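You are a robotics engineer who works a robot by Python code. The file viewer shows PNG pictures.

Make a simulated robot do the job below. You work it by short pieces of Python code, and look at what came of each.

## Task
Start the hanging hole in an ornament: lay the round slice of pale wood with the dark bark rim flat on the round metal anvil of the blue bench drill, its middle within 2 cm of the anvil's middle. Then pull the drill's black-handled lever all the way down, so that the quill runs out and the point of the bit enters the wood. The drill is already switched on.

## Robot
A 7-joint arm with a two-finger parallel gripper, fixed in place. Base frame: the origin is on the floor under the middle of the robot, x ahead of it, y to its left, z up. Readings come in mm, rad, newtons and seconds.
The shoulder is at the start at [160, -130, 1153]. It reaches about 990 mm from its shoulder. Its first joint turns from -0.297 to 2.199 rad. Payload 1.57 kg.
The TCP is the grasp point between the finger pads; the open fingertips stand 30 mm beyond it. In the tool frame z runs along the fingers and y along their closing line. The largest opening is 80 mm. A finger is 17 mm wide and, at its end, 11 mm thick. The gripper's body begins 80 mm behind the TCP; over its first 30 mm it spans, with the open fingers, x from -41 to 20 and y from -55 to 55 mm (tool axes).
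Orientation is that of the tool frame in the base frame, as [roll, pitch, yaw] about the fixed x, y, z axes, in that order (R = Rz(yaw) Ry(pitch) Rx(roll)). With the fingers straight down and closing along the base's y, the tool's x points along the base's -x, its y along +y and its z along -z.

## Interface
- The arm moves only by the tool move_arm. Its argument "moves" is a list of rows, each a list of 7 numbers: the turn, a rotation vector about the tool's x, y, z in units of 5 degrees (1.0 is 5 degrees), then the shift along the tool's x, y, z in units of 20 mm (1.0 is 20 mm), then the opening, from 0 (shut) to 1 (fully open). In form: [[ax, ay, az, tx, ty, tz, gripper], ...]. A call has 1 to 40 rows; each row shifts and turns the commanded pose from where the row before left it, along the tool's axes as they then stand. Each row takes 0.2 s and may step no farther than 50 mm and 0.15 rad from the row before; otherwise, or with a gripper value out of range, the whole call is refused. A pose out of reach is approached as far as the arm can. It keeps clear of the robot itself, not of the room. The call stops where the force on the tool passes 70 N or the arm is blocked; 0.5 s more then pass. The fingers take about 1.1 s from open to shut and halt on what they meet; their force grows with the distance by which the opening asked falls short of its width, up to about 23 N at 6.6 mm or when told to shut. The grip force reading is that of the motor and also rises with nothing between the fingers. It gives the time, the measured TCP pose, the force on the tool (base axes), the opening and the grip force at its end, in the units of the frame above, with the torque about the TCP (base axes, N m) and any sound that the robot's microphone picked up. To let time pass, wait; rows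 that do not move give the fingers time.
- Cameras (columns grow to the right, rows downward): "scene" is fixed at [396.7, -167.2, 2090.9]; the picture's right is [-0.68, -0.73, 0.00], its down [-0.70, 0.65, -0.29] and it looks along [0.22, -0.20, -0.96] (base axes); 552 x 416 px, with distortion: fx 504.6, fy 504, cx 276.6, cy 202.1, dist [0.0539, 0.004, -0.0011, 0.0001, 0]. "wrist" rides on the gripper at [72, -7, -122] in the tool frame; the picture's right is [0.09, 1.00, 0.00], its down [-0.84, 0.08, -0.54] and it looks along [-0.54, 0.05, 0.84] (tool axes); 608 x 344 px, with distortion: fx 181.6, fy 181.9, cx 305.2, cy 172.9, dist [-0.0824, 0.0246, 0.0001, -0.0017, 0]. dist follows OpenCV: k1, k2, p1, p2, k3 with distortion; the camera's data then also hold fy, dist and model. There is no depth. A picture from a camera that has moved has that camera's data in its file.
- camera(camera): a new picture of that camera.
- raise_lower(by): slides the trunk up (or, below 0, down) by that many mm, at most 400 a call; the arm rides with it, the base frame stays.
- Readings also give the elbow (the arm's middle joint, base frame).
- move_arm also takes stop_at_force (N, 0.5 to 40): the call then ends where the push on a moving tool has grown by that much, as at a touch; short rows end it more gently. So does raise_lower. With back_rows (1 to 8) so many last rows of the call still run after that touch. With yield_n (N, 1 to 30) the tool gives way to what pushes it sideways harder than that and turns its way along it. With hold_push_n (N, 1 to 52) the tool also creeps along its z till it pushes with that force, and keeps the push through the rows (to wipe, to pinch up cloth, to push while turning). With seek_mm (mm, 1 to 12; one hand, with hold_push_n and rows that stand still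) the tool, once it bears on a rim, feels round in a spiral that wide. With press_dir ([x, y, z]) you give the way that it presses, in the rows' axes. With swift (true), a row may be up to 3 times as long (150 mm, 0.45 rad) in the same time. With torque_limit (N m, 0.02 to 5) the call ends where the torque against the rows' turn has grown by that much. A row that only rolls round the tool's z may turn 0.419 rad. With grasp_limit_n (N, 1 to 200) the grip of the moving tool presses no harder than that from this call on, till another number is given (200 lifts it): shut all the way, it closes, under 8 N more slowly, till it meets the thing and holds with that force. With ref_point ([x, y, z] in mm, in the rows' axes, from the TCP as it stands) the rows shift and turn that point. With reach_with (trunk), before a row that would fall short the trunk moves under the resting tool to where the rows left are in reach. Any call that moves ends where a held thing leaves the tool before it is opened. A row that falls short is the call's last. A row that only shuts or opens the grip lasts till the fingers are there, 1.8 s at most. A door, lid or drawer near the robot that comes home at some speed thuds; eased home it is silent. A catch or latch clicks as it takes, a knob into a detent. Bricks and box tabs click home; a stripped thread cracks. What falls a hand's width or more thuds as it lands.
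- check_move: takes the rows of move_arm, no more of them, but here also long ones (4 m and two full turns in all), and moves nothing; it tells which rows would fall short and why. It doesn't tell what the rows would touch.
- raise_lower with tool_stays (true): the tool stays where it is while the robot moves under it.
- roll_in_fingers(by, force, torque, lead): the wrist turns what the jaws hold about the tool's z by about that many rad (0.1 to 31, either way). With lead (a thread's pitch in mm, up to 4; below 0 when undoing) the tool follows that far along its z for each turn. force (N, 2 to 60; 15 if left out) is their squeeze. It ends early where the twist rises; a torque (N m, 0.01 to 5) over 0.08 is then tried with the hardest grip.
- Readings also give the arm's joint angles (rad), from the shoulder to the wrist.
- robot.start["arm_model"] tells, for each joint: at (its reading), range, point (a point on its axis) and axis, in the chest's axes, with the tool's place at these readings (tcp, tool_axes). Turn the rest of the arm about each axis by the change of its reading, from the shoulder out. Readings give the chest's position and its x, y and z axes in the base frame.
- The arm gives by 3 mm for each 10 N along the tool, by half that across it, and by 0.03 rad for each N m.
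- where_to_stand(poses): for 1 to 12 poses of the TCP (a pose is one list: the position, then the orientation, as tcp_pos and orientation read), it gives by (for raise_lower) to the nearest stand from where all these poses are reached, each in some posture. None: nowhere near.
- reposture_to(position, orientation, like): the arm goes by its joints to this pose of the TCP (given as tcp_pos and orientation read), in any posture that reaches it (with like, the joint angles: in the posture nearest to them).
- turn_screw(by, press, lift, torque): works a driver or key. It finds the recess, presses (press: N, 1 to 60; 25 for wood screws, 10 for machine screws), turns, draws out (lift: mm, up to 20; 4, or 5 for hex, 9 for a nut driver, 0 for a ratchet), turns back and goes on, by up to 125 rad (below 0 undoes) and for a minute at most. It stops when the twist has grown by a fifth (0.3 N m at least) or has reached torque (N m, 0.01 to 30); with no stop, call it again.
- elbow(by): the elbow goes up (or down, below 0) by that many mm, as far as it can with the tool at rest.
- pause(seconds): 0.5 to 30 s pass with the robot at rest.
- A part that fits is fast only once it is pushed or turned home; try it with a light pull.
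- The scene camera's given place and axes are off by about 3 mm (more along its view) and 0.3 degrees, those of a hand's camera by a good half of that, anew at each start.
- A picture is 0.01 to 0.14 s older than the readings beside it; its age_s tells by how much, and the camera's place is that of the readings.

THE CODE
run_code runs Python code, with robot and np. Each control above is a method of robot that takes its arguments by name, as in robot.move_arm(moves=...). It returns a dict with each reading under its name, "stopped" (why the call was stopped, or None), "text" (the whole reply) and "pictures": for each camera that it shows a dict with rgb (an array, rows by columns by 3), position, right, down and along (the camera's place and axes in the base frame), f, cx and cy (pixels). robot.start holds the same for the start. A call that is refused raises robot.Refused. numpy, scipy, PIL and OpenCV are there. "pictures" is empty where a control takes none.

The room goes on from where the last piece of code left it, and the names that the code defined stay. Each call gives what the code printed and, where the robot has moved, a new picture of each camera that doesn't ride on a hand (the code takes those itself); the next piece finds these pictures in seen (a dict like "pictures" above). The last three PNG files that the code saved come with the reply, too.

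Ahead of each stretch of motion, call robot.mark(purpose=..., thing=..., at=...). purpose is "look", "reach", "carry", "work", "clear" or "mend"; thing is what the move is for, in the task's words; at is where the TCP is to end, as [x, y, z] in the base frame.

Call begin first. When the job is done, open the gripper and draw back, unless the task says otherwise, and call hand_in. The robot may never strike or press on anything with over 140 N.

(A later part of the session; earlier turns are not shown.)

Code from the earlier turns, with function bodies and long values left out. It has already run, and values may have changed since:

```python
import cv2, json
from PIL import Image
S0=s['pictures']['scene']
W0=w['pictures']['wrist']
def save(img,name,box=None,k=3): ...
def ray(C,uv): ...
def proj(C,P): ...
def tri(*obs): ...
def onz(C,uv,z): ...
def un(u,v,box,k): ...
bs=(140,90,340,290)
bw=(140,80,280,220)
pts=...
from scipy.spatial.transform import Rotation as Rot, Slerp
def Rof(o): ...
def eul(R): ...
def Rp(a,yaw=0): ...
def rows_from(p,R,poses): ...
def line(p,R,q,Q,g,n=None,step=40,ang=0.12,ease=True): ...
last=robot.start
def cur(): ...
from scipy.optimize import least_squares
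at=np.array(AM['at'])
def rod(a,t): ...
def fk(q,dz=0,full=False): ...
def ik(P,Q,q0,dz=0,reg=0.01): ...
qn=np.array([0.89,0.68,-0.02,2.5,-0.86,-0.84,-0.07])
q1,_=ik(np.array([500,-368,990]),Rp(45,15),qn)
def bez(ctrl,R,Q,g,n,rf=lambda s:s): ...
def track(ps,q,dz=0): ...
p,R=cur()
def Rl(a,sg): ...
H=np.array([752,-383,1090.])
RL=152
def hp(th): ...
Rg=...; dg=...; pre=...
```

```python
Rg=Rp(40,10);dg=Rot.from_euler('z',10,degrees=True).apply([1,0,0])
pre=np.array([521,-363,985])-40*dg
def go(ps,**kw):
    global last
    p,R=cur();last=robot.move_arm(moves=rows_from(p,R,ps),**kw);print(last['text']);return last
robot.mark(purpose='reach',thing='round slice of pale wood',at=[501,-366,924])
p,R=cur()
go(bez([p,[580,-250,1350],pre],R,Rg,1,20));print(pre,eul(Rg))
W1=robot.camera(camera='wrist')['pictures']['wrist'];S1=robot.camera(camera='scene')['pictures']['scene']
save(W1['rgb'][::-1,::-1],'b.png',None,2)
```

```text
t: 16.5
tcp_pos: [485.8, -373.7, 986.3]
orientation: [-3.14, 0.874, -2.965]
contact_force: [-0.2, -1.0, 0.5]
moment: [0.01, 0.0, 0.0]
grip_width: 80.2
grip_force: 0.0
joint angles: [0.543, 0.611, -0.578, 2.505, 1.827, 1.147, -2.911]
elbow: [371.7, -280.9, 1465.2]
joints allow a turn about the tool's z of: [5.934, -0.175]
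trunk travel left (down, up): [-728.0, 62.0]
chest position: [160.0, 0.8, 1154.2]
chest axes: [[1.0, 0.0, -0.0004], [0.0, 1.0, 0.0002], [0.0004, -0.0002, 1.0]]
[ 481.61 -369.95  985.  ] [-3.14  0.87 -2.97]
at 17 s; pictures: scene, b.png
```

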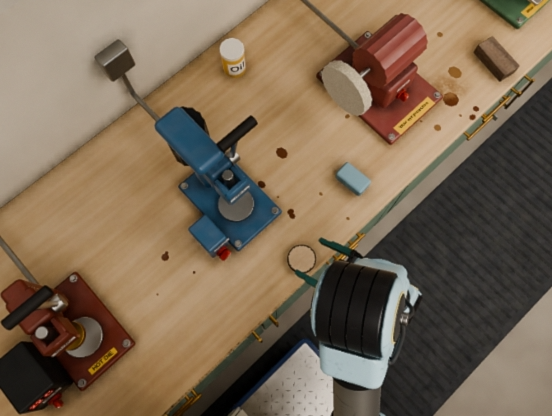

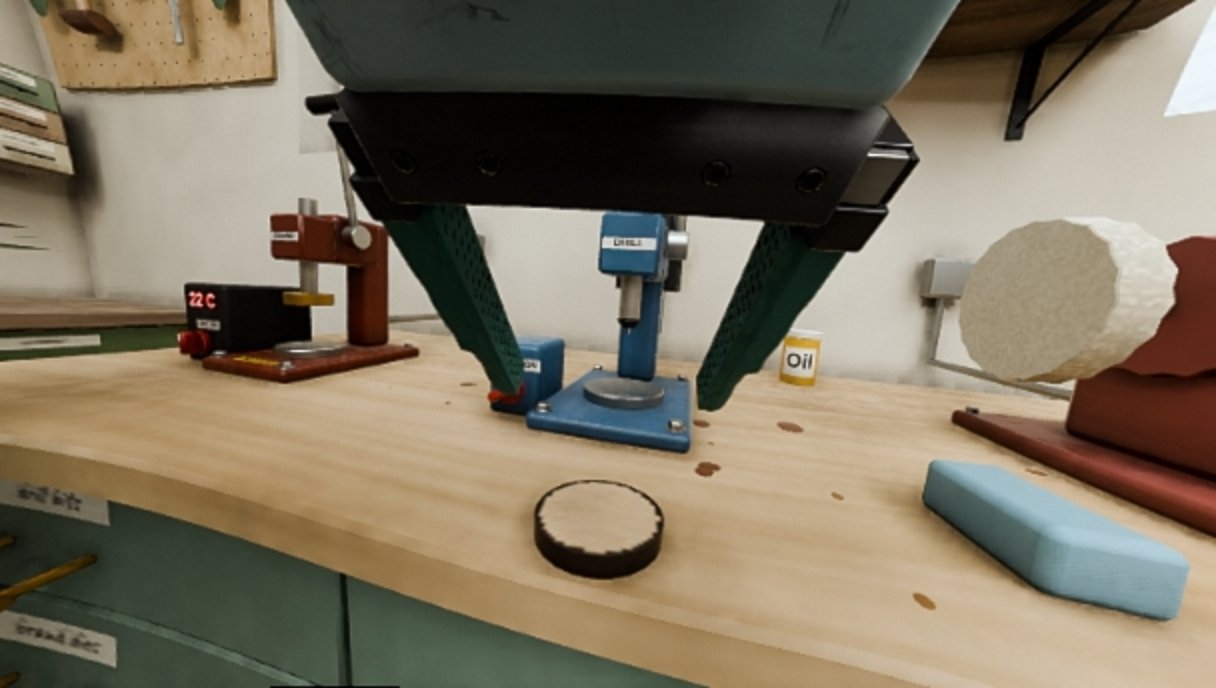

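```python
print({k:v for k,v in W1.items() if k!='rgb'})
def savew(W,name,box,k): save(W['rgb'][::-1,::-1],name,box,k)
def unw(u,v,box,k):
    a,b=un(u,v,box,k);return (607-a,343-b)
b1=(255,220,375,300);b2=(250,95,370,235)
savew(W1,'a.png',b1,10);savew(W1,'b.png',b2,8)
b3=(210,180,330,285);save(S0['rgb'],'c.png',b3,9)
```

```text
{'position': array([ 348.8, -407.1, 1009. ]), 'right': array([-0.23,  0.97, -0.07]), 'down': array([0.11, 0.1 , 0.99]), 'along': array([ 0.97,  0.22, -0.13]), 'f': 181.6, 'cx': 305.2, 'cy': 172.9, 'fy': 181.9, 'dist': array([-0.08,  0.02,  0.  , -0.  ,  0.  ]), 'model': 'radial', 'age_s': 0.025}
at 17 s; pictures: a.png, b.png, c.png
```

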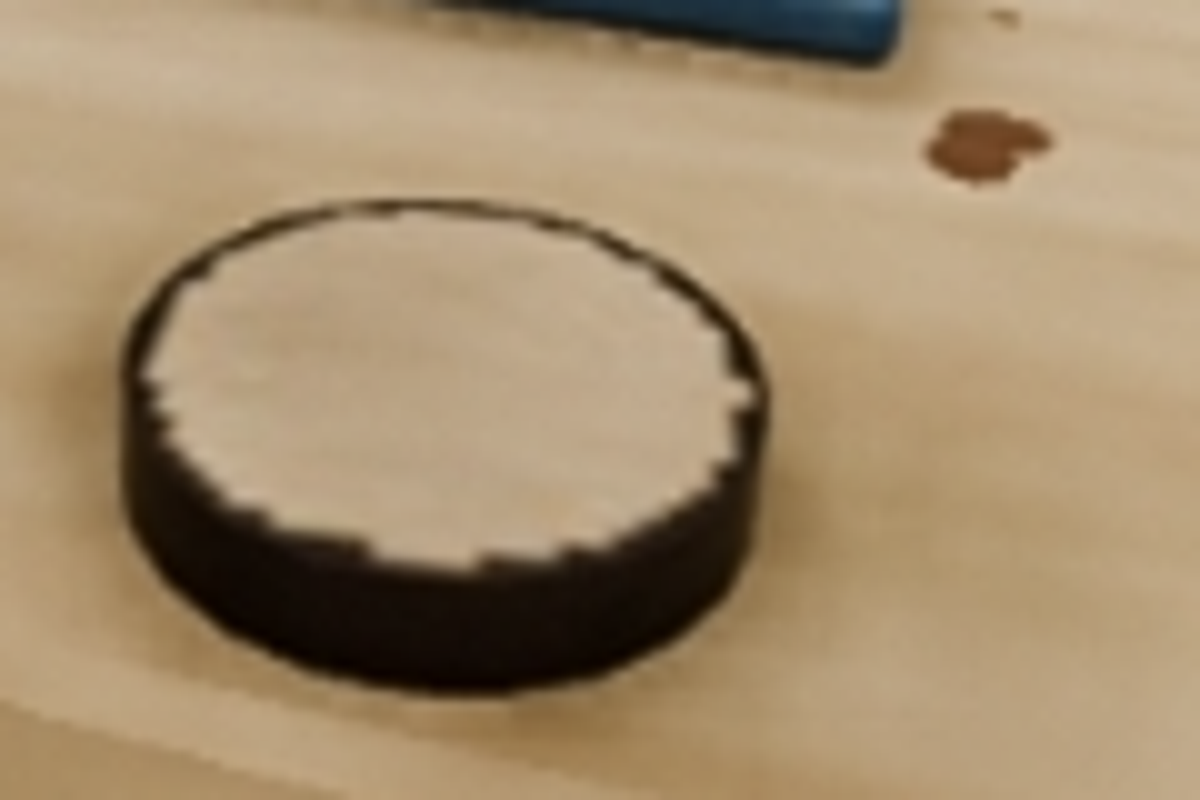

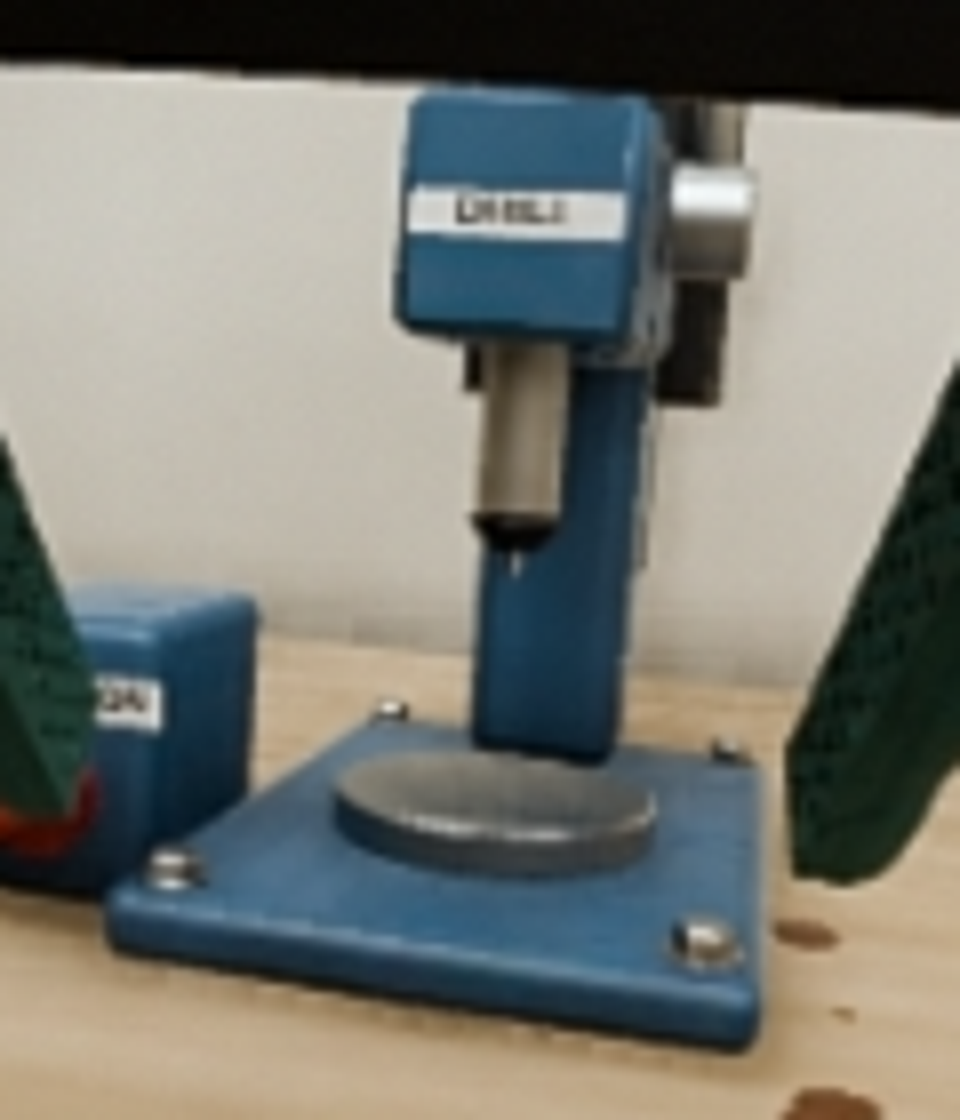

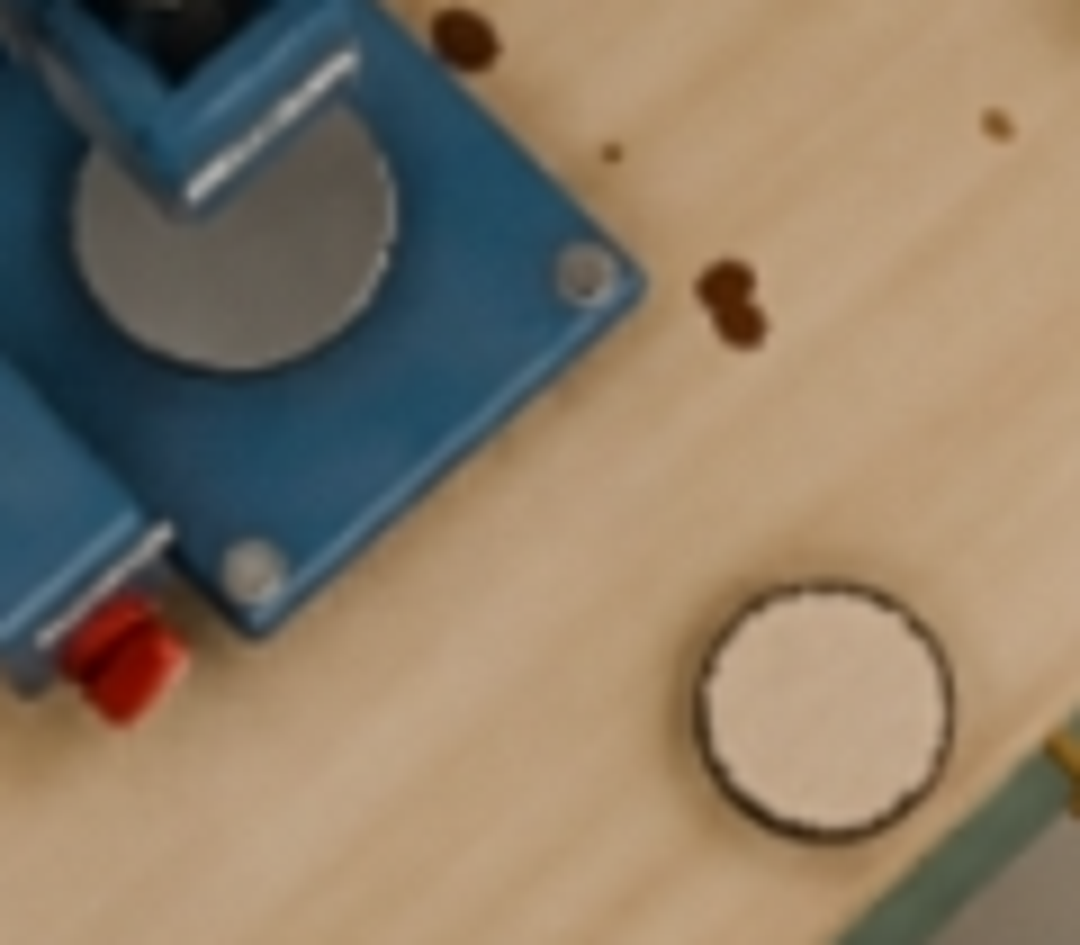

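```python
def onzz(C,uv,z):
    o,d=ray(C,uv);return (o+d*(z-o[2])/d[2])
def circ_res(C,uvs,c,r,z):
    t=np.linspace(0,2*np.pi,1500);P=proj(C,np.stack([c[0]+r*np.cos(t),c[1]+r*np.sin(t),z+0*t],1))
    return [cv2.pointPolygonTest(P.astype(np.float32),(float(u),float(v)),True) for u,v in uvs]
top1=[unw(*a,b1,10) for a in [(122,360),(160,290),(240,232),(330,205),(420,198),(520,207),(620,238),(700,290),(755,355),(770,400)]]
bot1=[unw(*a,b1,10) for a in [(135,530),(190,605),(280,660),(380,688),(470,695),(570,683),(660,646),(730,580)]]
topS=[un(*a,b3,9) for a in [(825,579),(900,601),(940,648),(955,710),(940,770),(740,607)]]
botS=[un(*a,b3,9) for a in [(694,712),(735,808),(825,844)]]
top0=[un(*a,bw,7) for a in [(457,118),(475,77),(480,172),(530,201)]]
bot0=[un(*a,bw,7) for a in [(596,140),(570,88)]]
def f(x,ws=1):
    c=x[:2];r,zt,zb=x[2:5]
    return np.r_[circ_res(W1,top1,c,r,zt),circ_res(W1,bot1,c,r,zb),circ_res(S0,topS,c+x[5:7],r,zt),circ_res(S0,botS,c+x[5:7],r,zb),circ_res(W0,top0,c+x[7:9],r,zt),circ_res(W0,bot0,c+x[7:9],r,zb),x[5:9]/15]
r=least_squares(f,[521,-363,34,908,894,0,0,0,0],diff_step=None,jac=lambda x:np.stack([(f(x+0.1*e)-f(x-0.1*e))/0.2 for e in np.eye(9)],1));print(r.x,np.abs(r.fun).max())
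for k,uv in {'boltFR':unw(704,930,b2,8),'boltFL':unw(174,858,b2,8),'anvil':unw(497,793,b2,8),'stain2':unw(985,143,b1,10),'stain1':unw(790,427,(0,0),2),'stain5':unw(837,495,(0,0),2),'hubend':unw(748,223,b2,8)}.items():
    a,b=pts[k];print(k,*tri((S0,un(*a,bs,5)),(W1,uv)),*tri((W0,un(*b,bw,7)),(W1,uv)))
def onx(C,uv,x):
    o,d=ray(C,uv);return (o+d*(x-o[0])/d[0]).round(1)
print('bit',onx(W1,unw(515,578,b2,8),725),'chuck',onx(W1,unw(515,520,b2,8),725),'head',onx(W1,unw(398,330,b2,8),694),onx(W1,unw(628,345,b2,8),694),'anvil front',onx(W1,unw(500,832,b2,8),682))
for sy in (-40,40):
  p,R=cur()
  for sx in (-8.5,8.5): print(sy,sx,(np.array([607,343])-proj(W1,p+R@[sx,sy,30])[0]-b2[:2]+.5)*8)
```

```text
[ 528.   -370.38   35.06  891.38  879.22   -4.43    4.92   -4.46   -0.71] 0.4860674530297729
boltFR [ 652.8 -401.6  905.1] [4.0, 4.0] [ 650.3 -403.8  905.8] [2.1, 2.1]
boltFL [ 653.6 -280.2  903.3] [3.9, 3.9] [ 650.6 -282.4  903.5] [3.3, 3.3]
anvil [ 729.1 -342.3  909.3] [4.2, 4.2] [ 727.7 -344.3  909.1] [2.8, 2.8]
stain2 [ 623.3 -429.5  882.1] [3.4, 3.4] [ 623.1 -432.1  882.4] [0.9, 0.9]
stain1 [ 758.8 -524.   881.6] [3.6, 3.6] [ 757.6 -526.5  882.1] [0.8, 0.8]
stain5 [ 609.9 -518.7  883.5] [2.9, 2.9] [ 609.7 -520.9  883.4] [0.9, 0.9]
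hubend [ 762.3 -393.1 1068. ] [4.8, 4.8] [ 765.7 -398.2 1069.8] [0.6, 0.6]
bit [ 725.  -347.2  969.5] chuck [ 725.  -346.   984.6] head [ 694.  -318.7 1030. ] [ 694.  -374.4 1029.7] anvil front [ 682.  -355.5  913.1]
-40 -8.5 [740.81 747.66]
-40 8.5 [744.5  882.88]
40 -8.5 [ 73.56 692.53]
40 8.5 [ 41.86 821.44]
at 17 s; pictures: none, as the robot has not moved
```

```python
b4=(280,225,350,295)
im=np.array(Image.fromarray(S1['rgb'][b4[1]:b4[3],b4[0]:b4[2]]).resize((70*14,70*14),Image.BICUBIC))
p,R=cur();P1,R1=p.copy(),R.copy()
for sy in (-51,-40,40,51):
  for sx in (-8.5,8.5):
    uv=(proj(S1,p+R@[sx,sy,30])[0]-b4[:2]+.5)*14;print(sy,sx,uv);cv2.circle(im,tuple(int(v) for v in uv),4,(255,0,0) if sx<0 else (255,255,0),-1)
Image.fromarray(im).save('a.png')
b5=(220,140,390,220);savew(W1,'b.png',b5,8)
```

```text
-51 -8.5 [569.89 155.82]
-51 8.5 [617.65 213.34]
-40 -8.5 [530.2  208.68]
-40 8.5 [578.43 265.86]
40 -8.5 [236.24 600.57]
40 8.5 [287.96 655.11]
51 -8.5 [195.05 655.52]
51 8.5 [247.28 709.69]
at 17 s; pictures: a.png, b.png
```

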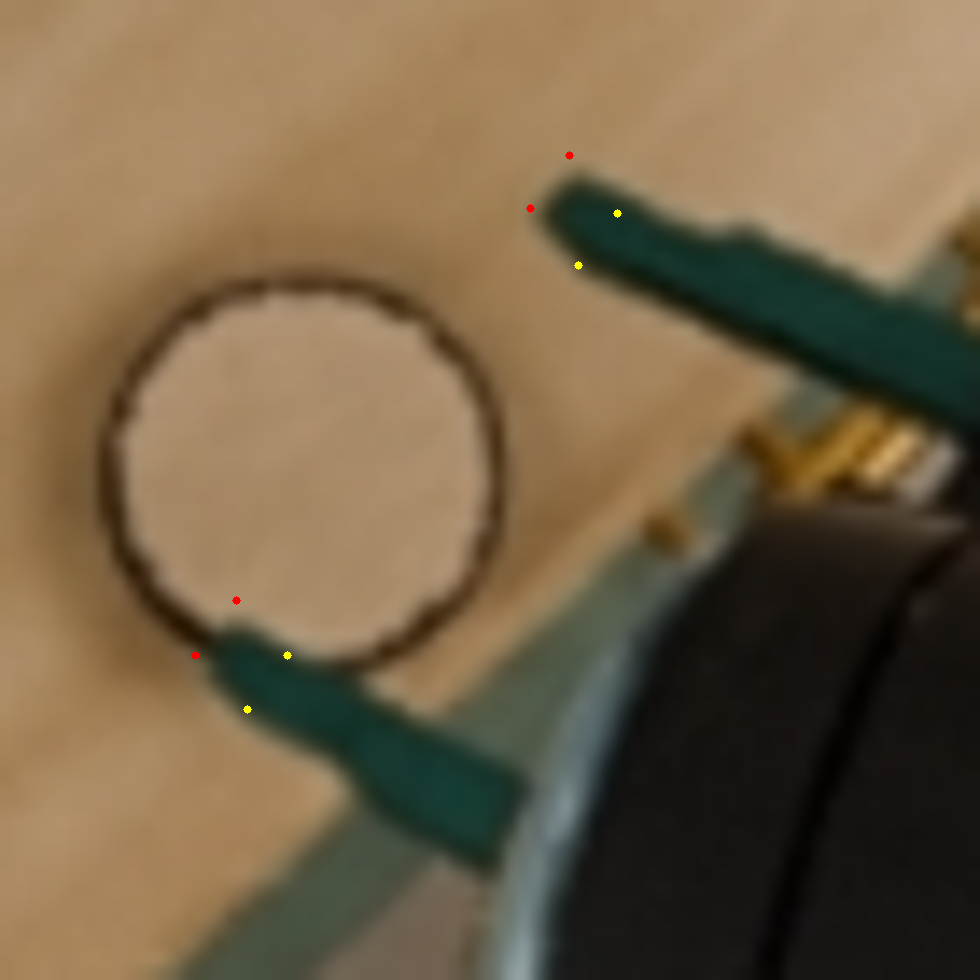

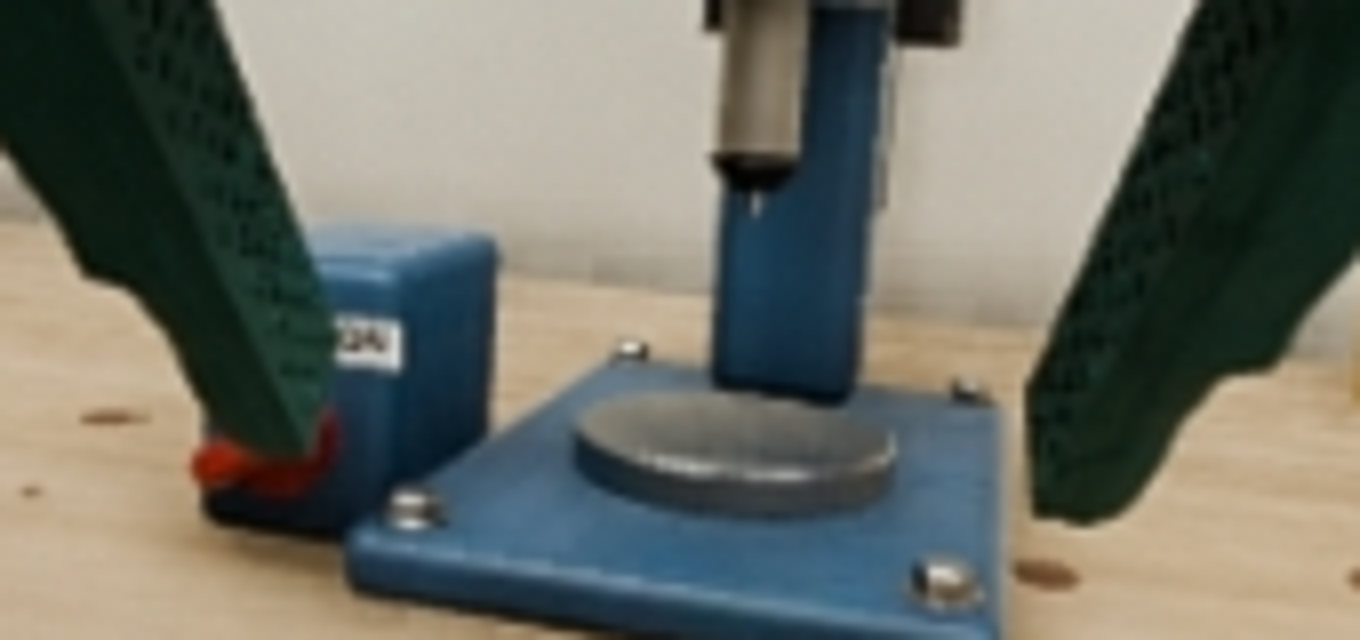

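```python
def adj(C,x):
    C=dict(C);M=np.stack([C['right'],C['down'],C['along']],1)
    C['position']=C['position']+M@x[:3];M=M@Rot.from_rotvec(np.radians(x[3:6])).as_matrix()
    C['right'],C['down'],C['along']=M.T;return C
o1={'boltFR':unw(704,930,b2,8),'boltFL':unw(174,858,b2,8),'anvil':unw(497,793,b2,8),'stain2':unw(985,143,b1,10),'stain1':unw(790,427,(0,0),2),'stain5':unw(837,495,(0,0),2),'stain3':unw(112,417,b5,8),'stain4':unw(31,491,b5,8)}
obs={k:[('s',S0,un(*pts[k][0],bs,5)),('w',W0,un(*pts[k][1],bw,7)),('w',W1,o1[k])] for k in o1}
obs['stain6']=[('s',S0,un(611,153,b3,9)),('w',W0,un(463,380,bw,7)),('w',W1,unw(845,1014,b2,8))]
obs['stain7']=[('s',S0,un(696,436,(0,0),2)),('w',W0,un(259,104,bw,7)),('w',W1,unw(924,601,(0,0),2))]
obs['quilltop']=[('s',S0,un(437,423,bs,5)),('w',W0,un(457,658,bw,7))]
obs['rb1']=[('s',S0,un(886,580,(0,260),7)),('w',W0,un(257,176,(290,120),9))]
obs['rb2']=[('s',S0,un(512,130,(0,260),7)),('w',W0,un(206,524,(290,120),9))]
obs['rb3']=[('s',S0,un(574,860,(0,260),7)),('w',W0,un(507,198,(290,120),9))]
keys=list(obs)
X0=np.concatenate([tri(*[(C,uv) for _,C,uv in obs[k]])[0] for k in keys])
fw={(-1,-1):unw(1027,388,b5,8),(1,-1):unw(1033,513,b5,8),(-1,1):unw(338,338,b5,8),(1,1):unw(307,455,b5,8)}
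fs={(-1,-1):un(540,216,b4,14),(-1,1):un(236,620,b4,14)}
def fb(x):
    cs,cw,fg=x[:6],x[6:12],x[12:15];r=[cs[:3]/3,cs[3:]/.3,cw[:3]/1.8,cw[3:]/.18,fg/[1,1,1]]
    for i,k in enumerate(keys):
        for t,C,uv in obs[k]: r.append((proj(adj(C,cs if t=='s' else cw),x[15+3*i:18+3*i])[0]-uv)/.4)
    for (sx,sy),uv in fw.items(): r.append((proj(adj(W1,cw),P1+R1@[sx*(8.5+fg[0]),sy*(40+fg[1]),30+fg[2]])[0]-uv)/.6)
    for (sx,sy),uv in fs.items(): r.append((proj(adj(S1,cs),P1+R1@[sx*(8.5+fg[0]),sy*(40+fg[1]),30+fg[2]])[0]-uv)/.6)
    return np.concatenate(r)
rb=least_squares(fb,np.r_[np.zeros(15),X0]);cs,cw=rb.x[:6],rb.x[6:12];print(cs,cw,rb.x[12:15],np.sqrt(np.mean(rb.fun**2)),np.abs(rb.fun).max())
for i,k in enumerate(keys): print(k,rb.x[15+3*i:18+3*i])
S0a,W0a,W1a=adj(S0,cs),adj(W0,cw),adj(W1,cw)
def f(x):
    c=x[:2];r,zt,zb=x[2:5]
    return np.r_[circ_res(W1a,top1,c,r,zt),circ_res(W1a,bot1,c,r,zb),circ_res(S0a,topS,c,r,zt),circ_res(S0a,botS,c,r,zb),circ_res(W0a,top0,c,r,zt),circ_res(W0a,bot0,c,r,zb)]
def nls(f,x0):
    n=len(x0);return least_squares(f,x0,jac=lambda x:np.stack([(f(x+0.1*e)-f(x-0.1*e))/0.2 for e in np.eye(n)],1))
r=nls(f,[521,-363,34,895,882]);print(r.x,np.abs(r.fun).max());SL=r.x
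for k in ('handle_far','handle_near','handle_mid','hubend'):
    a,b=pts[k];print(k,*tri((S0a,un(*a,bs,5)),(W0a,un(*b,bw,7))))
print(tri((S0a,un(*pts['hubend'][0],bs,5)),(W0a,un(*pts['hubend'][1],bw,7)),(W1a,unw(748,223,b2,8))))
print('bit',onx(W1a,unw(515,578,b2,8),728),'chuck',onx(W1a,unw(515,520,b2,8),728),'head',onx(W1a,unw(398,330,b2,8),698),onx(W1a,unw(628,345,b2,8),698),'anvil front',onx(W1a,unw(500,832,b2,8),685))
```

```text
[0.9  0.25 0.21 0.15 0.04 0.34] [ 4.7  -0.34 -0.61 -0.18 -0.13 -0.12] [-0.62  1.14 -0.75] 0.5613274045930492 2.613072061996106
boltFR [ 653.36 -401.31  905.84]
boltFL [ 653.35 -279.8   904.3 ]
anvil [ 729.59 -341.88  910.26]
stain2 [ 624.5  -429.28  882.22]
stain1 [ 760.04 -524.61  882.46]
stain5 [ 611.67 -519.33  882.76]
stain3 [ 755.4  -132.05  881.38]
stain4 [ 678.92 -157.74  880.93]
stain6 [ 679.6  -435.31  882.02]
stain7 [ 520.3  -523.72  881.34]
quilltop [ 732.07 -341.85 1110.93]
rb1 [658.73  57.66 889.51]
rb2 [856.33  55.96 900.41]
rb3 [659.32 181.33 886.66]
[ 524.57 -367.09   34.8   892.86  881.02] 0.6937536833861424
handle_far [ 733.8 -427.  1243.4] [0.7, 0.7]
handle_near [ 738.4 -343.8 1234.9] [0.4, 0.4]
handle_mid [ 737.4 -385.6 1237.2] [0.2, 0.2]
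hubend [ 757.8 -388.1 1084.4] [0.7, 0.7]
(array([ 764.2, -393.4, 1071.6]), [2.9, 3.2, 1.2])
bit [ 728.  -342.8  969.7] chuck [ 728.  -341.5  985.1] head [ 698.  -313.5 1030.9] [ 698.  -370.  1030.8] anvil front [ 685.  -351.1  912.5]
at 17 s; pictures: none, as the robot has not moved
```

```python
G=np.array([524.6,-367.1,909.5])-16*dg
robot.mark(purpose='reach',thing='round slice of pale wood',at=G.tolist())
p,R=cur();go(bez([p,G+[-4,-.7,45],G+[0,0,14]],R,Rg,1,5))
p,R=cur()
if np.linalg.norm((p-G)[:2])<3: go(line(p,R,G,Rg,1,n=3,ease=False),stop_at_force=4)
W2=adj(robot.camera(camera='wrist')['pictures']['wrist'],cw);savew(W2,'b.png',(200,90,410,250),5)
```

```text
t: 19.0
tcp_pos: [504.4, -367.3, 923.5]
orientation: [-3.141, 0.87, -2.968]
contact_force: [0.4, -0.1, 0.2]
moment: [-0.02, -0.01, -0.03]
grip_width: 80.2
grip_force: 0.1
joint angles: [0.499, 0.831, -0.536, 2.457, 2.009, 1.248, -3.012]
elbow: [430.0, -300.1, 1402.2]
joints allow a turn about the tool's z of: [6.283, -0.349]
trunk travel left (down, up): [-728.0, 62.0]
chest position: [160.1, 0.8, 1154.6]
chest axes: [[1.0, 0.0, -0.0005], [0.0, 1.0, 0.0002], [0.0005, -0.0002, 1.0]]
at 19 s; pictures: scene, b.png
```

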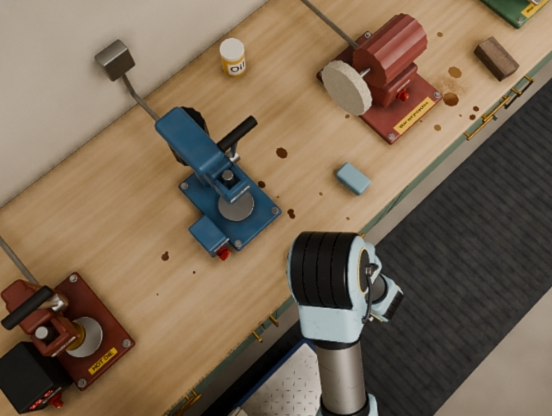

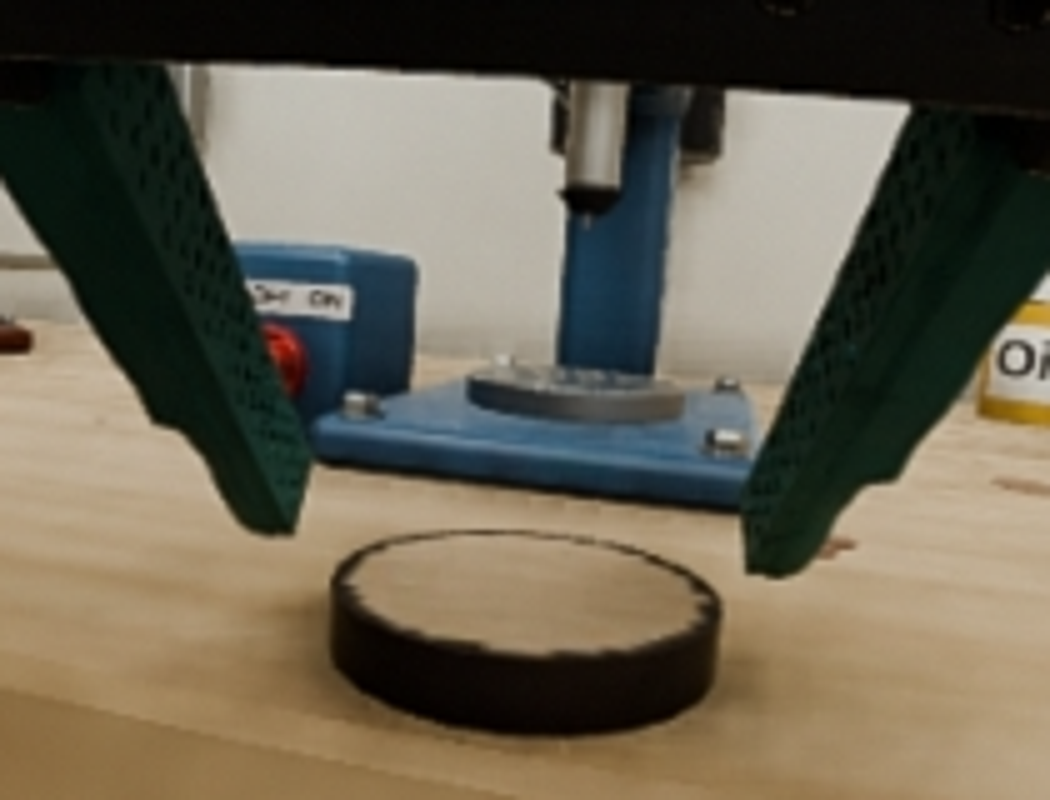

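```python
rr=robot.camera(camera='wrist');print(rr['text']);Wr=rr['pictures']['wrist']
p,R=cur();print(R.T@(Wr['position']-p),R1.T@(W1['position']-P1),Rof(robot.start['orientation']).T@(W0['position']-robot.start['tcp_pos']))
b6=(200,90)
top2=[unw(*a,b6,5) for a in [(331,585),(360,550),(420,533),(490,529),(570,533),(650,552),(705,580),(722,610)]]
bot2=[unw(*a,b6,5) for a in [(340,672),(400,708),(470,728),(550,735),(630,728),(695,700)]]
def f2(x):
    c=x[:2];r,zt,zb=x[2:5];return np.r_[circ_res(W2,top2,c,r,zt),circ_res(W2,bot2,c,r,zb),(r-34.8)*5]
r=nls(f2,SL);print(r.x,np.abs(r.fun).max())
r=nls(lambda x:np.r_[f(x),f2(x)[:-1]],SL);print(r.x,np.abs(r.fun).max())
for sy in (-41,41):
  for sx in (-8,8): print(sy,sx,(np.array([607,343])-proj(W2,p+R@[sx,sy,29.3])[0]-b6+.5)*5)
print(tri((W2,unw(588,228,b6,5)),(W1a,unw(515,578,b2,8))),onx(W2,unw(588,228,b6,5),730),onx(W2,unw(575,395,b6,5),686))
```

```text
taken
[  72.77   -8.85 -119.28] [  72.91   -9.01 -122.49] [  72.6    -8.17 -122.  ]
[ 523.79 -365.42   34.8   892.31  880.56] 0.5637579022544621
[ 525.21 -366.22   35.03  892.05  880.24] 1.2941864182591525
-41 -8 [747.83 489.72]
-41 8 [751.85 570.13]
41 -8 [312.15 453.42]
41 8 [293.74 530.03]
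(array([ 726.2, -341.7,  969.9]), [1.4, 1.4]) [ 730.  -339.7  970.3] [ 686.  -346.7  908.4]
at 21 s; pictures: none, as the robot has not moved
```

```python
print(W2['position'],adj(Wr,cw)['position'])
last=robot.pause(seconds=0.5);print(last['text'])
Wr=robot.camera(camera='wrist')['pictures']['wrist'];p,R=cur();print(R.T@(Wr['position']-p));W2b=adj(Wr,cw);print(W2b['position'])
savew(W2b,'b.png',(200,90,410,250),5)
def apply(p,R,rows):
    for r in rows:
        p=p+R@np.array(r[3:6])*20;R=R@Rot.from_rotvec(np.radians(np.array(r[:3])*5)).as_matrix()
    return p,R
print(apply(pre,Rg,rows_from(P1,R1,bez([P1,G+[-4,-.7,45],G+[0,0,14]],R1,Rg,1,5))))
```

```text
[ 368.19 -395.4   944.21] [ 368.19 -395.4   944.21]
t: 23.9
tcp_pos: [504.4, -367.3, 923.6]
orientation: [-3.141, 0.87, -2.968]
contact_force: [-0.7, -0.6, 0.1]
mean force: [-0.04, -0.18, -0.05]
moment: [0.03, 0.0, -0.03]
grip_width: 80.2
grip_force: 0.2
joint angles: [0.499, 0.831, -0.536, 2.459, 2.009, 1.248, -3.012]
elbow: [430.0, -300.1, 1402.2]
trunk travel left (down, up): [-728.0, 62.0]
chest position: [160.1, 0.8, 1154.6]
chest axes: [[1.0, 0.0, -0.0005], [0.0, 1.0, 0.0002], [0.0005, -0.0002, 1.0]]
[  72.84   -8.85 -119.21]
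[ 368.19 -395.4   944.21]
(array([ 504.56, -366.09,  922.17]), array([[-0.63, -0.17,  0.75],
       [-0.11,  0.98,  0.13],
       [-0.77,  0.  , -0.64]]))
at 24 s; pictures: scene, b.png
```

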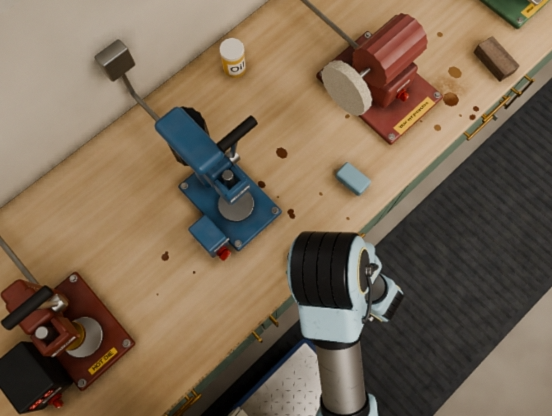

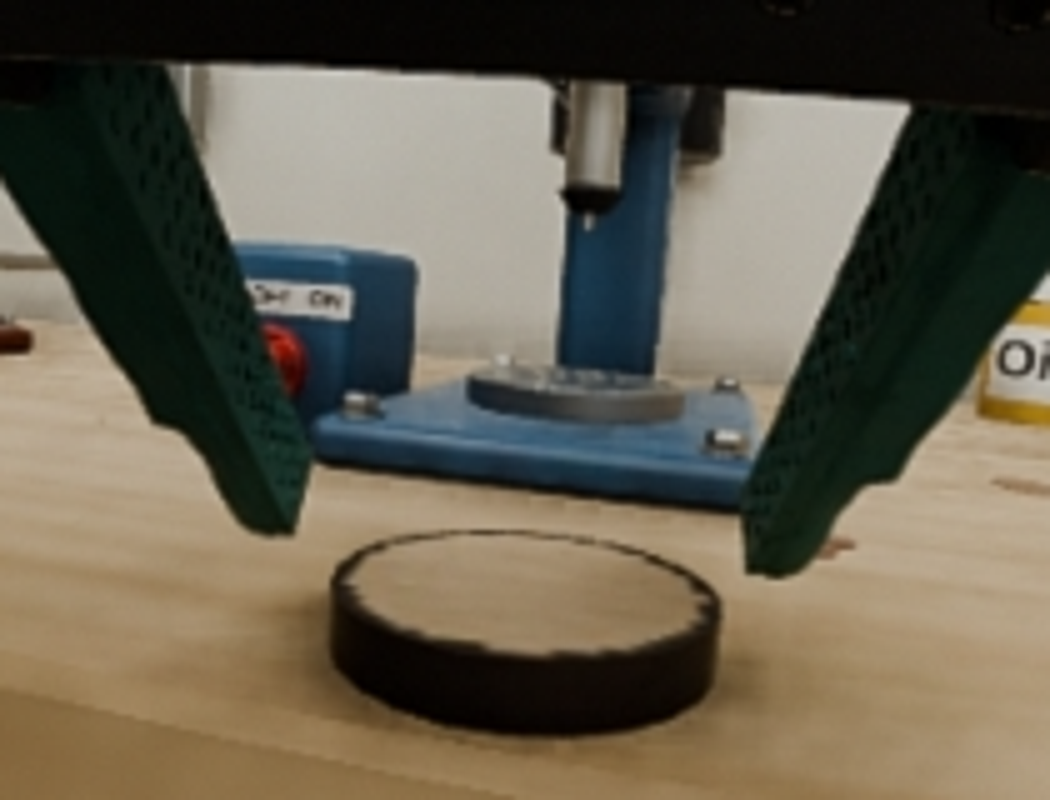

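```python
cp,cR=apply(pre,Rg,rows_from(P1,R1,bez([P1,G+[-4,-.7,45],G+[0,0,14]],R1,Rg,1,5)))
def go(ps,**kw):
    global last,cp,cR
    last=robot.move_arm(moves=rows_from(cp,cR,ps),**kw);print(last['text'])
    if last['stopped']: cp,cR=cur();print('STOPPED',last['stopped'])
    else: cp,cR=np.array(ps[-1][0],float),ps[-1][1]
    print('cmd',cp,eul(cR));return last
def wpic(): return adj(robot.camera(camera='wrist')['pictures']['wrist'],cw)
G=np.array([507.2,-366.5,908.3])
go(line(cp,cR,G,Rg,1,n=3,ease=False),stop_at_force=4)
W3=wpic();savew(W3,'a.png',(200,90,410,250),5)
if not last['stopped']:
    go([(cp,cR,0.7)])
    W4=wpic();savew(W4,'b.png',(200,90,410,250),5)
```

```text
t: 27.4
tcp_pos: [508.6, -367.4, 909.9]
orientation: [-3.139, 0.872, -2.965]
contact_force: [-1.0, -0.3, -0.1]
moment: [0.01, -0.01, -0.02]
grip_width: 80.2
grip_force: 0.1
joint angles: [0.463, 0.887, -0.565, 2.445, 2.039, 1.299, -3.012]
elbow: [449.3, -296.4, 1383.1]
joints allow a turn about the tool's z of: [6.283, -0.349]
trunk travel left (down, up): [-728.0, 62.0]
chest position: [161.1, -0.9, 1152.2]
chest axes: [[1.0, 0.0, -0.0005], [0.0, 1.0, 0.0002], [0.0005, -0.0002, 1.0]]
cmd [ 507.2 -366.5  908.3] [-3.14  0.87 -2.97]
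t: 28.6
tcp_pos: [508.8, -367.1, 909.4]
orientation: [-3.141, 0.873, -2.966]
contact_force: [-1.0, 0.1, -0.9]
mean force: [0.27, -0.02, 0.12]
moment: [-0.01, -0.01, -0.01]
grip_width: 68.5
grip_force: 23.2
joint angles: [0.461, 0.888, -0.564, 2.445, 2.04, 1.297, -3.012]
elbow: [449.3, -296.4, 1383.1]
joints allow a turn about the tool's z of: [6.283, -0.349]
trunk travel left (down, up): [-728.0, 62.0]
chest position: [161.1, -0.9, 1152.1]
chest axes: [[1.0, 0.0, -0.0005], [0.0, 1.0, 0.0002], [0.0005, -0.0002, 1.0]]
cmd [ 507.2 -366.5  908.3] [-3.14  0.87 -2.97]
at 29 s; pictures: scene, a.png, b.png
```

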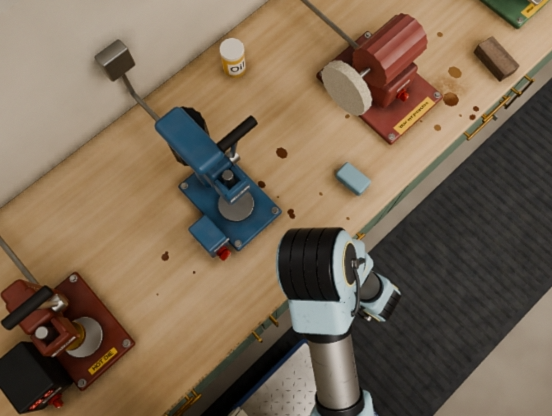

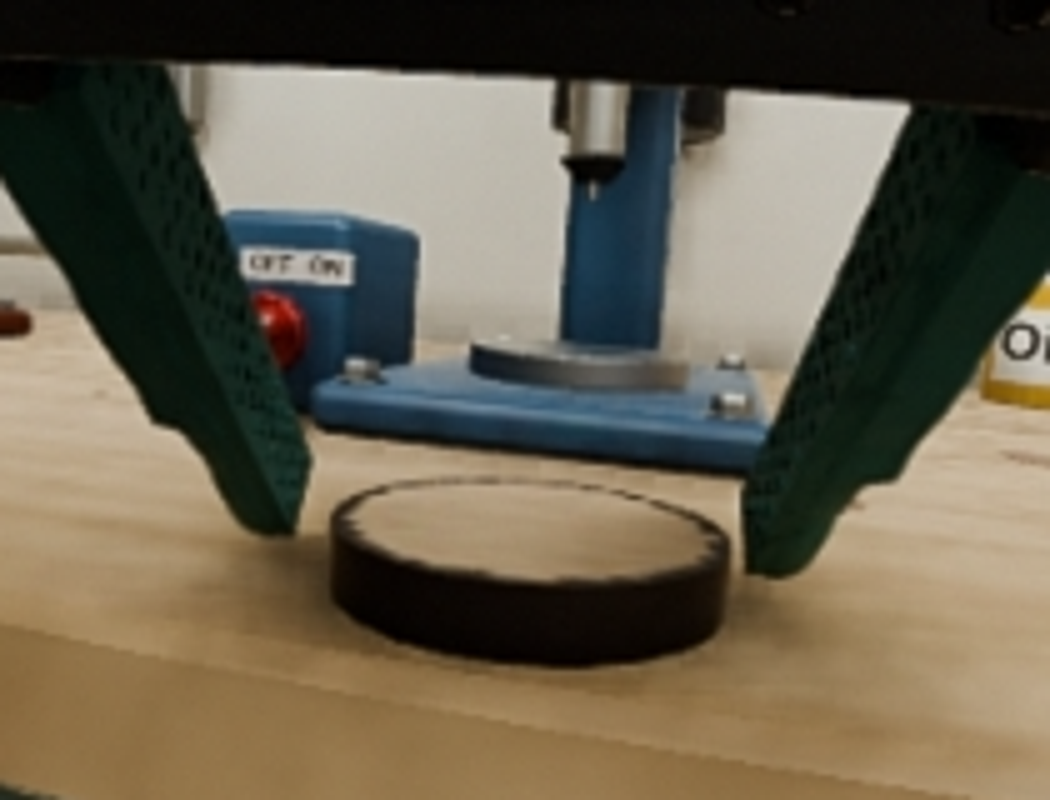

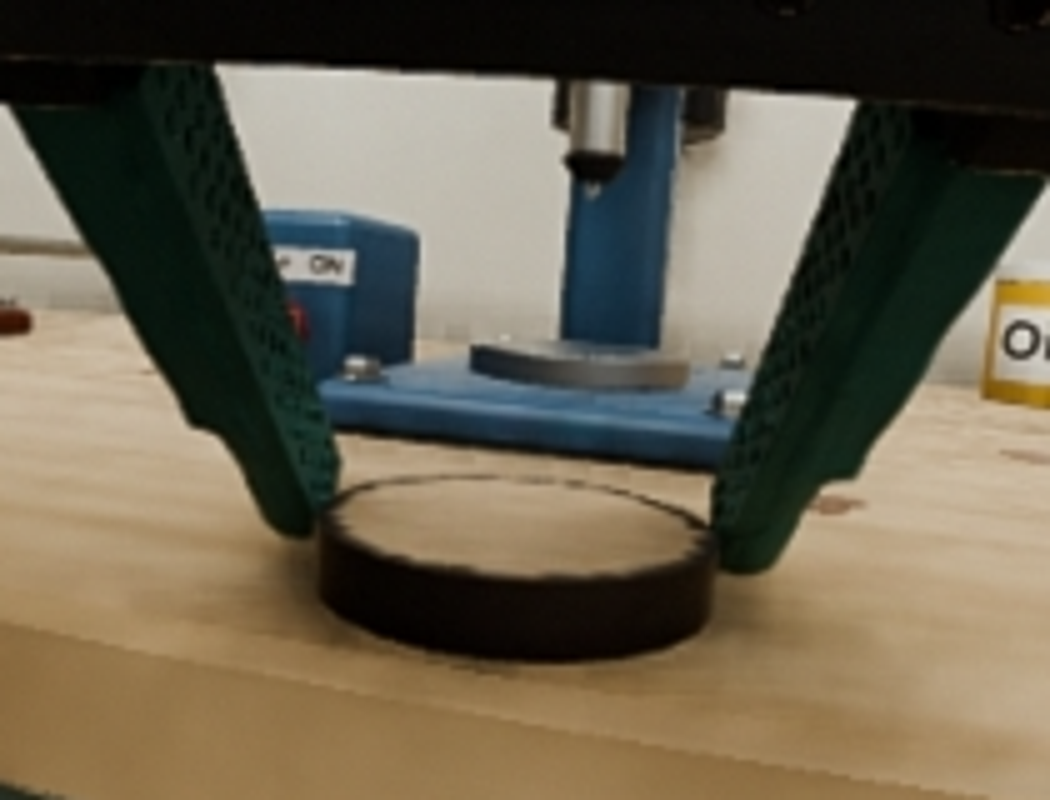

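```python
Rq=Rp(40,2);dq=Rot.from_euler('z',2,degrees=True).apply([1,0,0])
PL=np.array([728,-340.5,936.8])-16.5*dq
ps=bez([cp,cp+[2,0,62],[590,-352,954],PL+[0,0,13]],cR,Rq,0.7,11)
c=robot.check_move(moves=rows_from(cp,cR,ps));print(c['text'],np.array([a[0] for a in ps]))
if 'every row' in c['text']:
    robot.mark(purpose='carry',thing='round slice of pale wood',at=PL.tolist())
    go(ps)
    W5=wpic();savew(W5,'a.png',(200,90,410,250),5);savew(W5,'b.png',None,2)
```

```text
every row is in reach [[ 507.91 -366.42  915.95]
 [ 514.17 -365.44  932.59]
 [ 534.21 -362.31  947.61]
 [ 558.88 -358.68  953.29]
 [ 584.22 -355.2   954.82]
 [ 609.65 -351.94  954.56]
 [ 635.09 -348.9   953.49]
 [ 660.53 -346.08  952.16]
 [ 686.01 -343.48  950.86]
 [ 703.86 -341.77  950.08]
 [ 711.51 -341.08  949.8 ]]
t: 33.7
tcp_pos: [711.3, -342.2, 949.2]
orientation: [-3.139, 0.87, -3.1]
contact_force: [-0.3, 0.2, -0.3]
moment: [-0.02, 0.03, 0.01]
grip_width: 68.5
grip_force: 23.5
joint angles: [0.155, 0.792, -0.447, 2.121, 2.304, 0.85, -2.594]
elbow: [463.0, -195.1, 1407.4]
joints allow a turn about the tool's z of: [6.283, -0.698]
trunk travel left (down, up): [-728.0, 62.0]
chest position: [161.3, -0.7, 1152.1]
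chest axes: [[1.0, 0.0, -0.0006], [0.0, 1.0, 0.0], [0.0006, 0.0, 1.0]]
cmd [ 711.51 -341.08  949.8 ] [-3.14  0.87 -3.11]
at 34 s; pictures: scene, a.png, b.png
```

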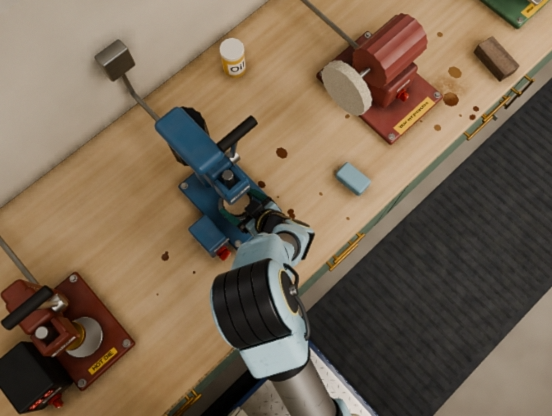

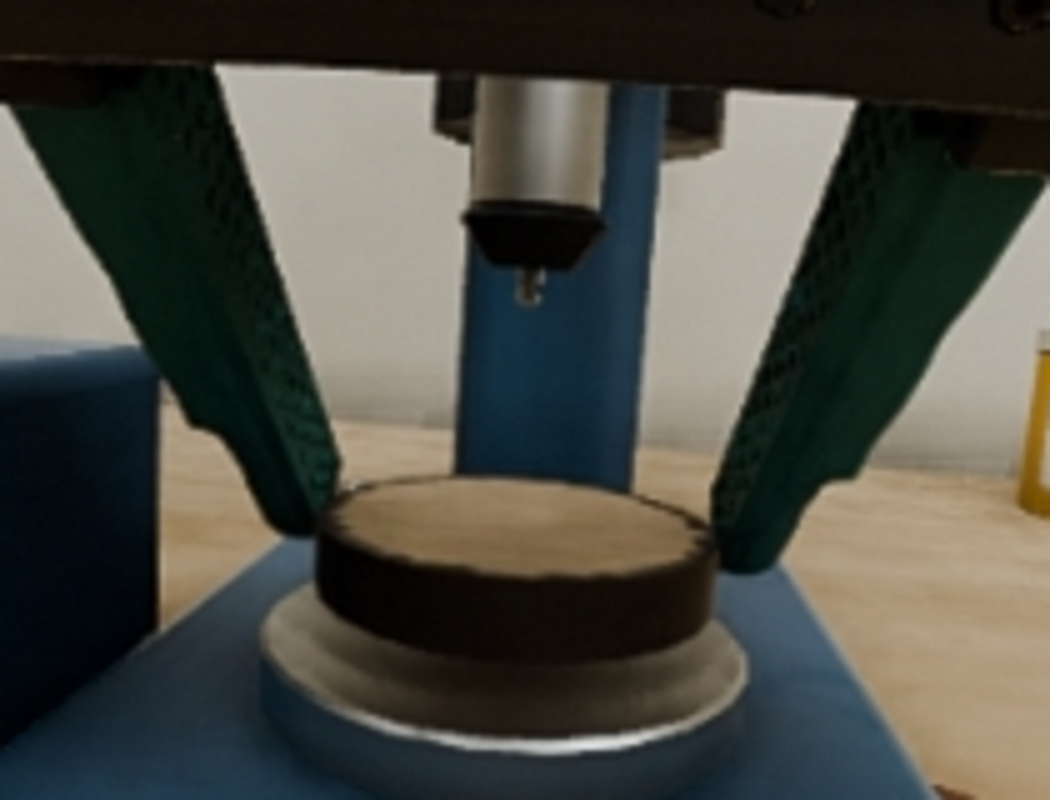

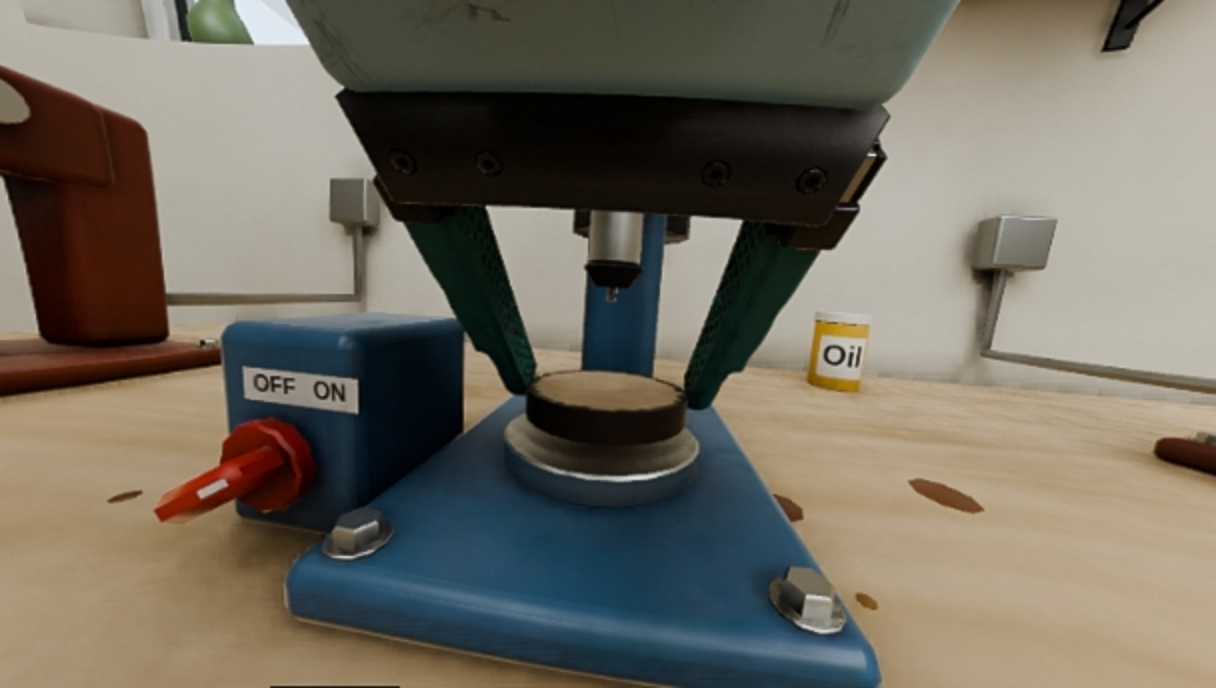

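```python
an5=[unw(*a,b6,5) for a in [(259,640),(275,607),(290,690),(360,725),(450,748),(550,755),(650,743),(720,712),(749,672),(735,637)]]
anS=[un(*a,b3,9) for a in [(73,215),(95,295),(160,355),(235,371),(320,345),(378,285),(398,205),(375,125)]]
r=nls(lambda x:np.r_[circ_res(W5,an5,x[:2],x[2],x[3]),circ_res(S0a,anS,x[:2],x[2],x[3])],[729,-341,44,909]);AN=r.x;print('anvil',AN,np.abs(r.fun).max())
top5=[unw(*a,b6,5) for a in [(316,525),(350,492),(410,478),(480,474),(570,480),(650,498),(700,522),(717,545)]]
bot5=[unw(*a,b6,5) for a in [(325,605),(390,640),(470,658),(550,664),(630,658),(695,635)]]
r=nls(lambda x:np.r_[circ_res(W5,top5,x[:2],34.9,x[2]),circ_res(W5,bot5,x[:2],34.9,x[3])],[728,-341,934,922]);print('slice',r.x,np.abs(r.fun).max())
print('bit',tri((W5,unw(529,306,b6,5)),(W2,unw(588,228,b6,5)),(W1a,unw(515,578,b2,8))),onx(W5,unw(529,306,b6,5),AN[0]))
```

```text
anvil [ 727.87 -338.77   43.03  910.12] 2.184323260776431
slice [ 727.3  -338.95  931.45  919.72] 0.9187934357705042
bit (array([ 735. , -339.5,  969.4]), [2.0, 1.3, 2.3]) [ 727.9 -338.2  968.6]
at 34 s; pictures: none, as the robot has not moved
```

```python
go([(cp+[0,0,-d],cR,0.7) for d in (4,7.5,9.5,11,12.5,14,15)],stop_at_force=2.5)
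W6=wpic();savew(W6,'a.png',(200,90,410,250),5)
```

```text
t: 37.6
tcp_pos: [712.0, -341.1, 938.4]
orientation: [-3.139, 0.872, -3.1]
contact_force: [0.6, 0.3, -0.3]
moment: [0.03, -0.05, -0.01]
grip_width: 68.5
grip_force: 22.8
joint angles: [0.154, 0.817, -0.445, 2.117, 2.325, 0.866, -2.608]
elbow: [472.0, -193.4, 1406.6]
joints allow a turn about the tool's z of: [6.283, -0.698]
trunk travel left (down, up): [-728.0, 62.0]
chest position: [161.3, -0.7, 1152.1]
chest axes: [[1.0, 0.0, -0.0006], [0.0, 1.0, 0.0], [0.0006, 0.0, 1.0]]
stopped in row 5: the force on the tool changed by as much as was asked; the commanded pose now lies on the row's line, as far along as the tool got
STOPPED stopped in row 5: the force on the tool changed by as much as was asked; the commanded pose now lies on the row's line, as far along as the tool got
cmd [ 712.  -341.1  938.4] [-3.14  0.87 -3.1 ]
at 38 s; pictures: scene, a.png
```

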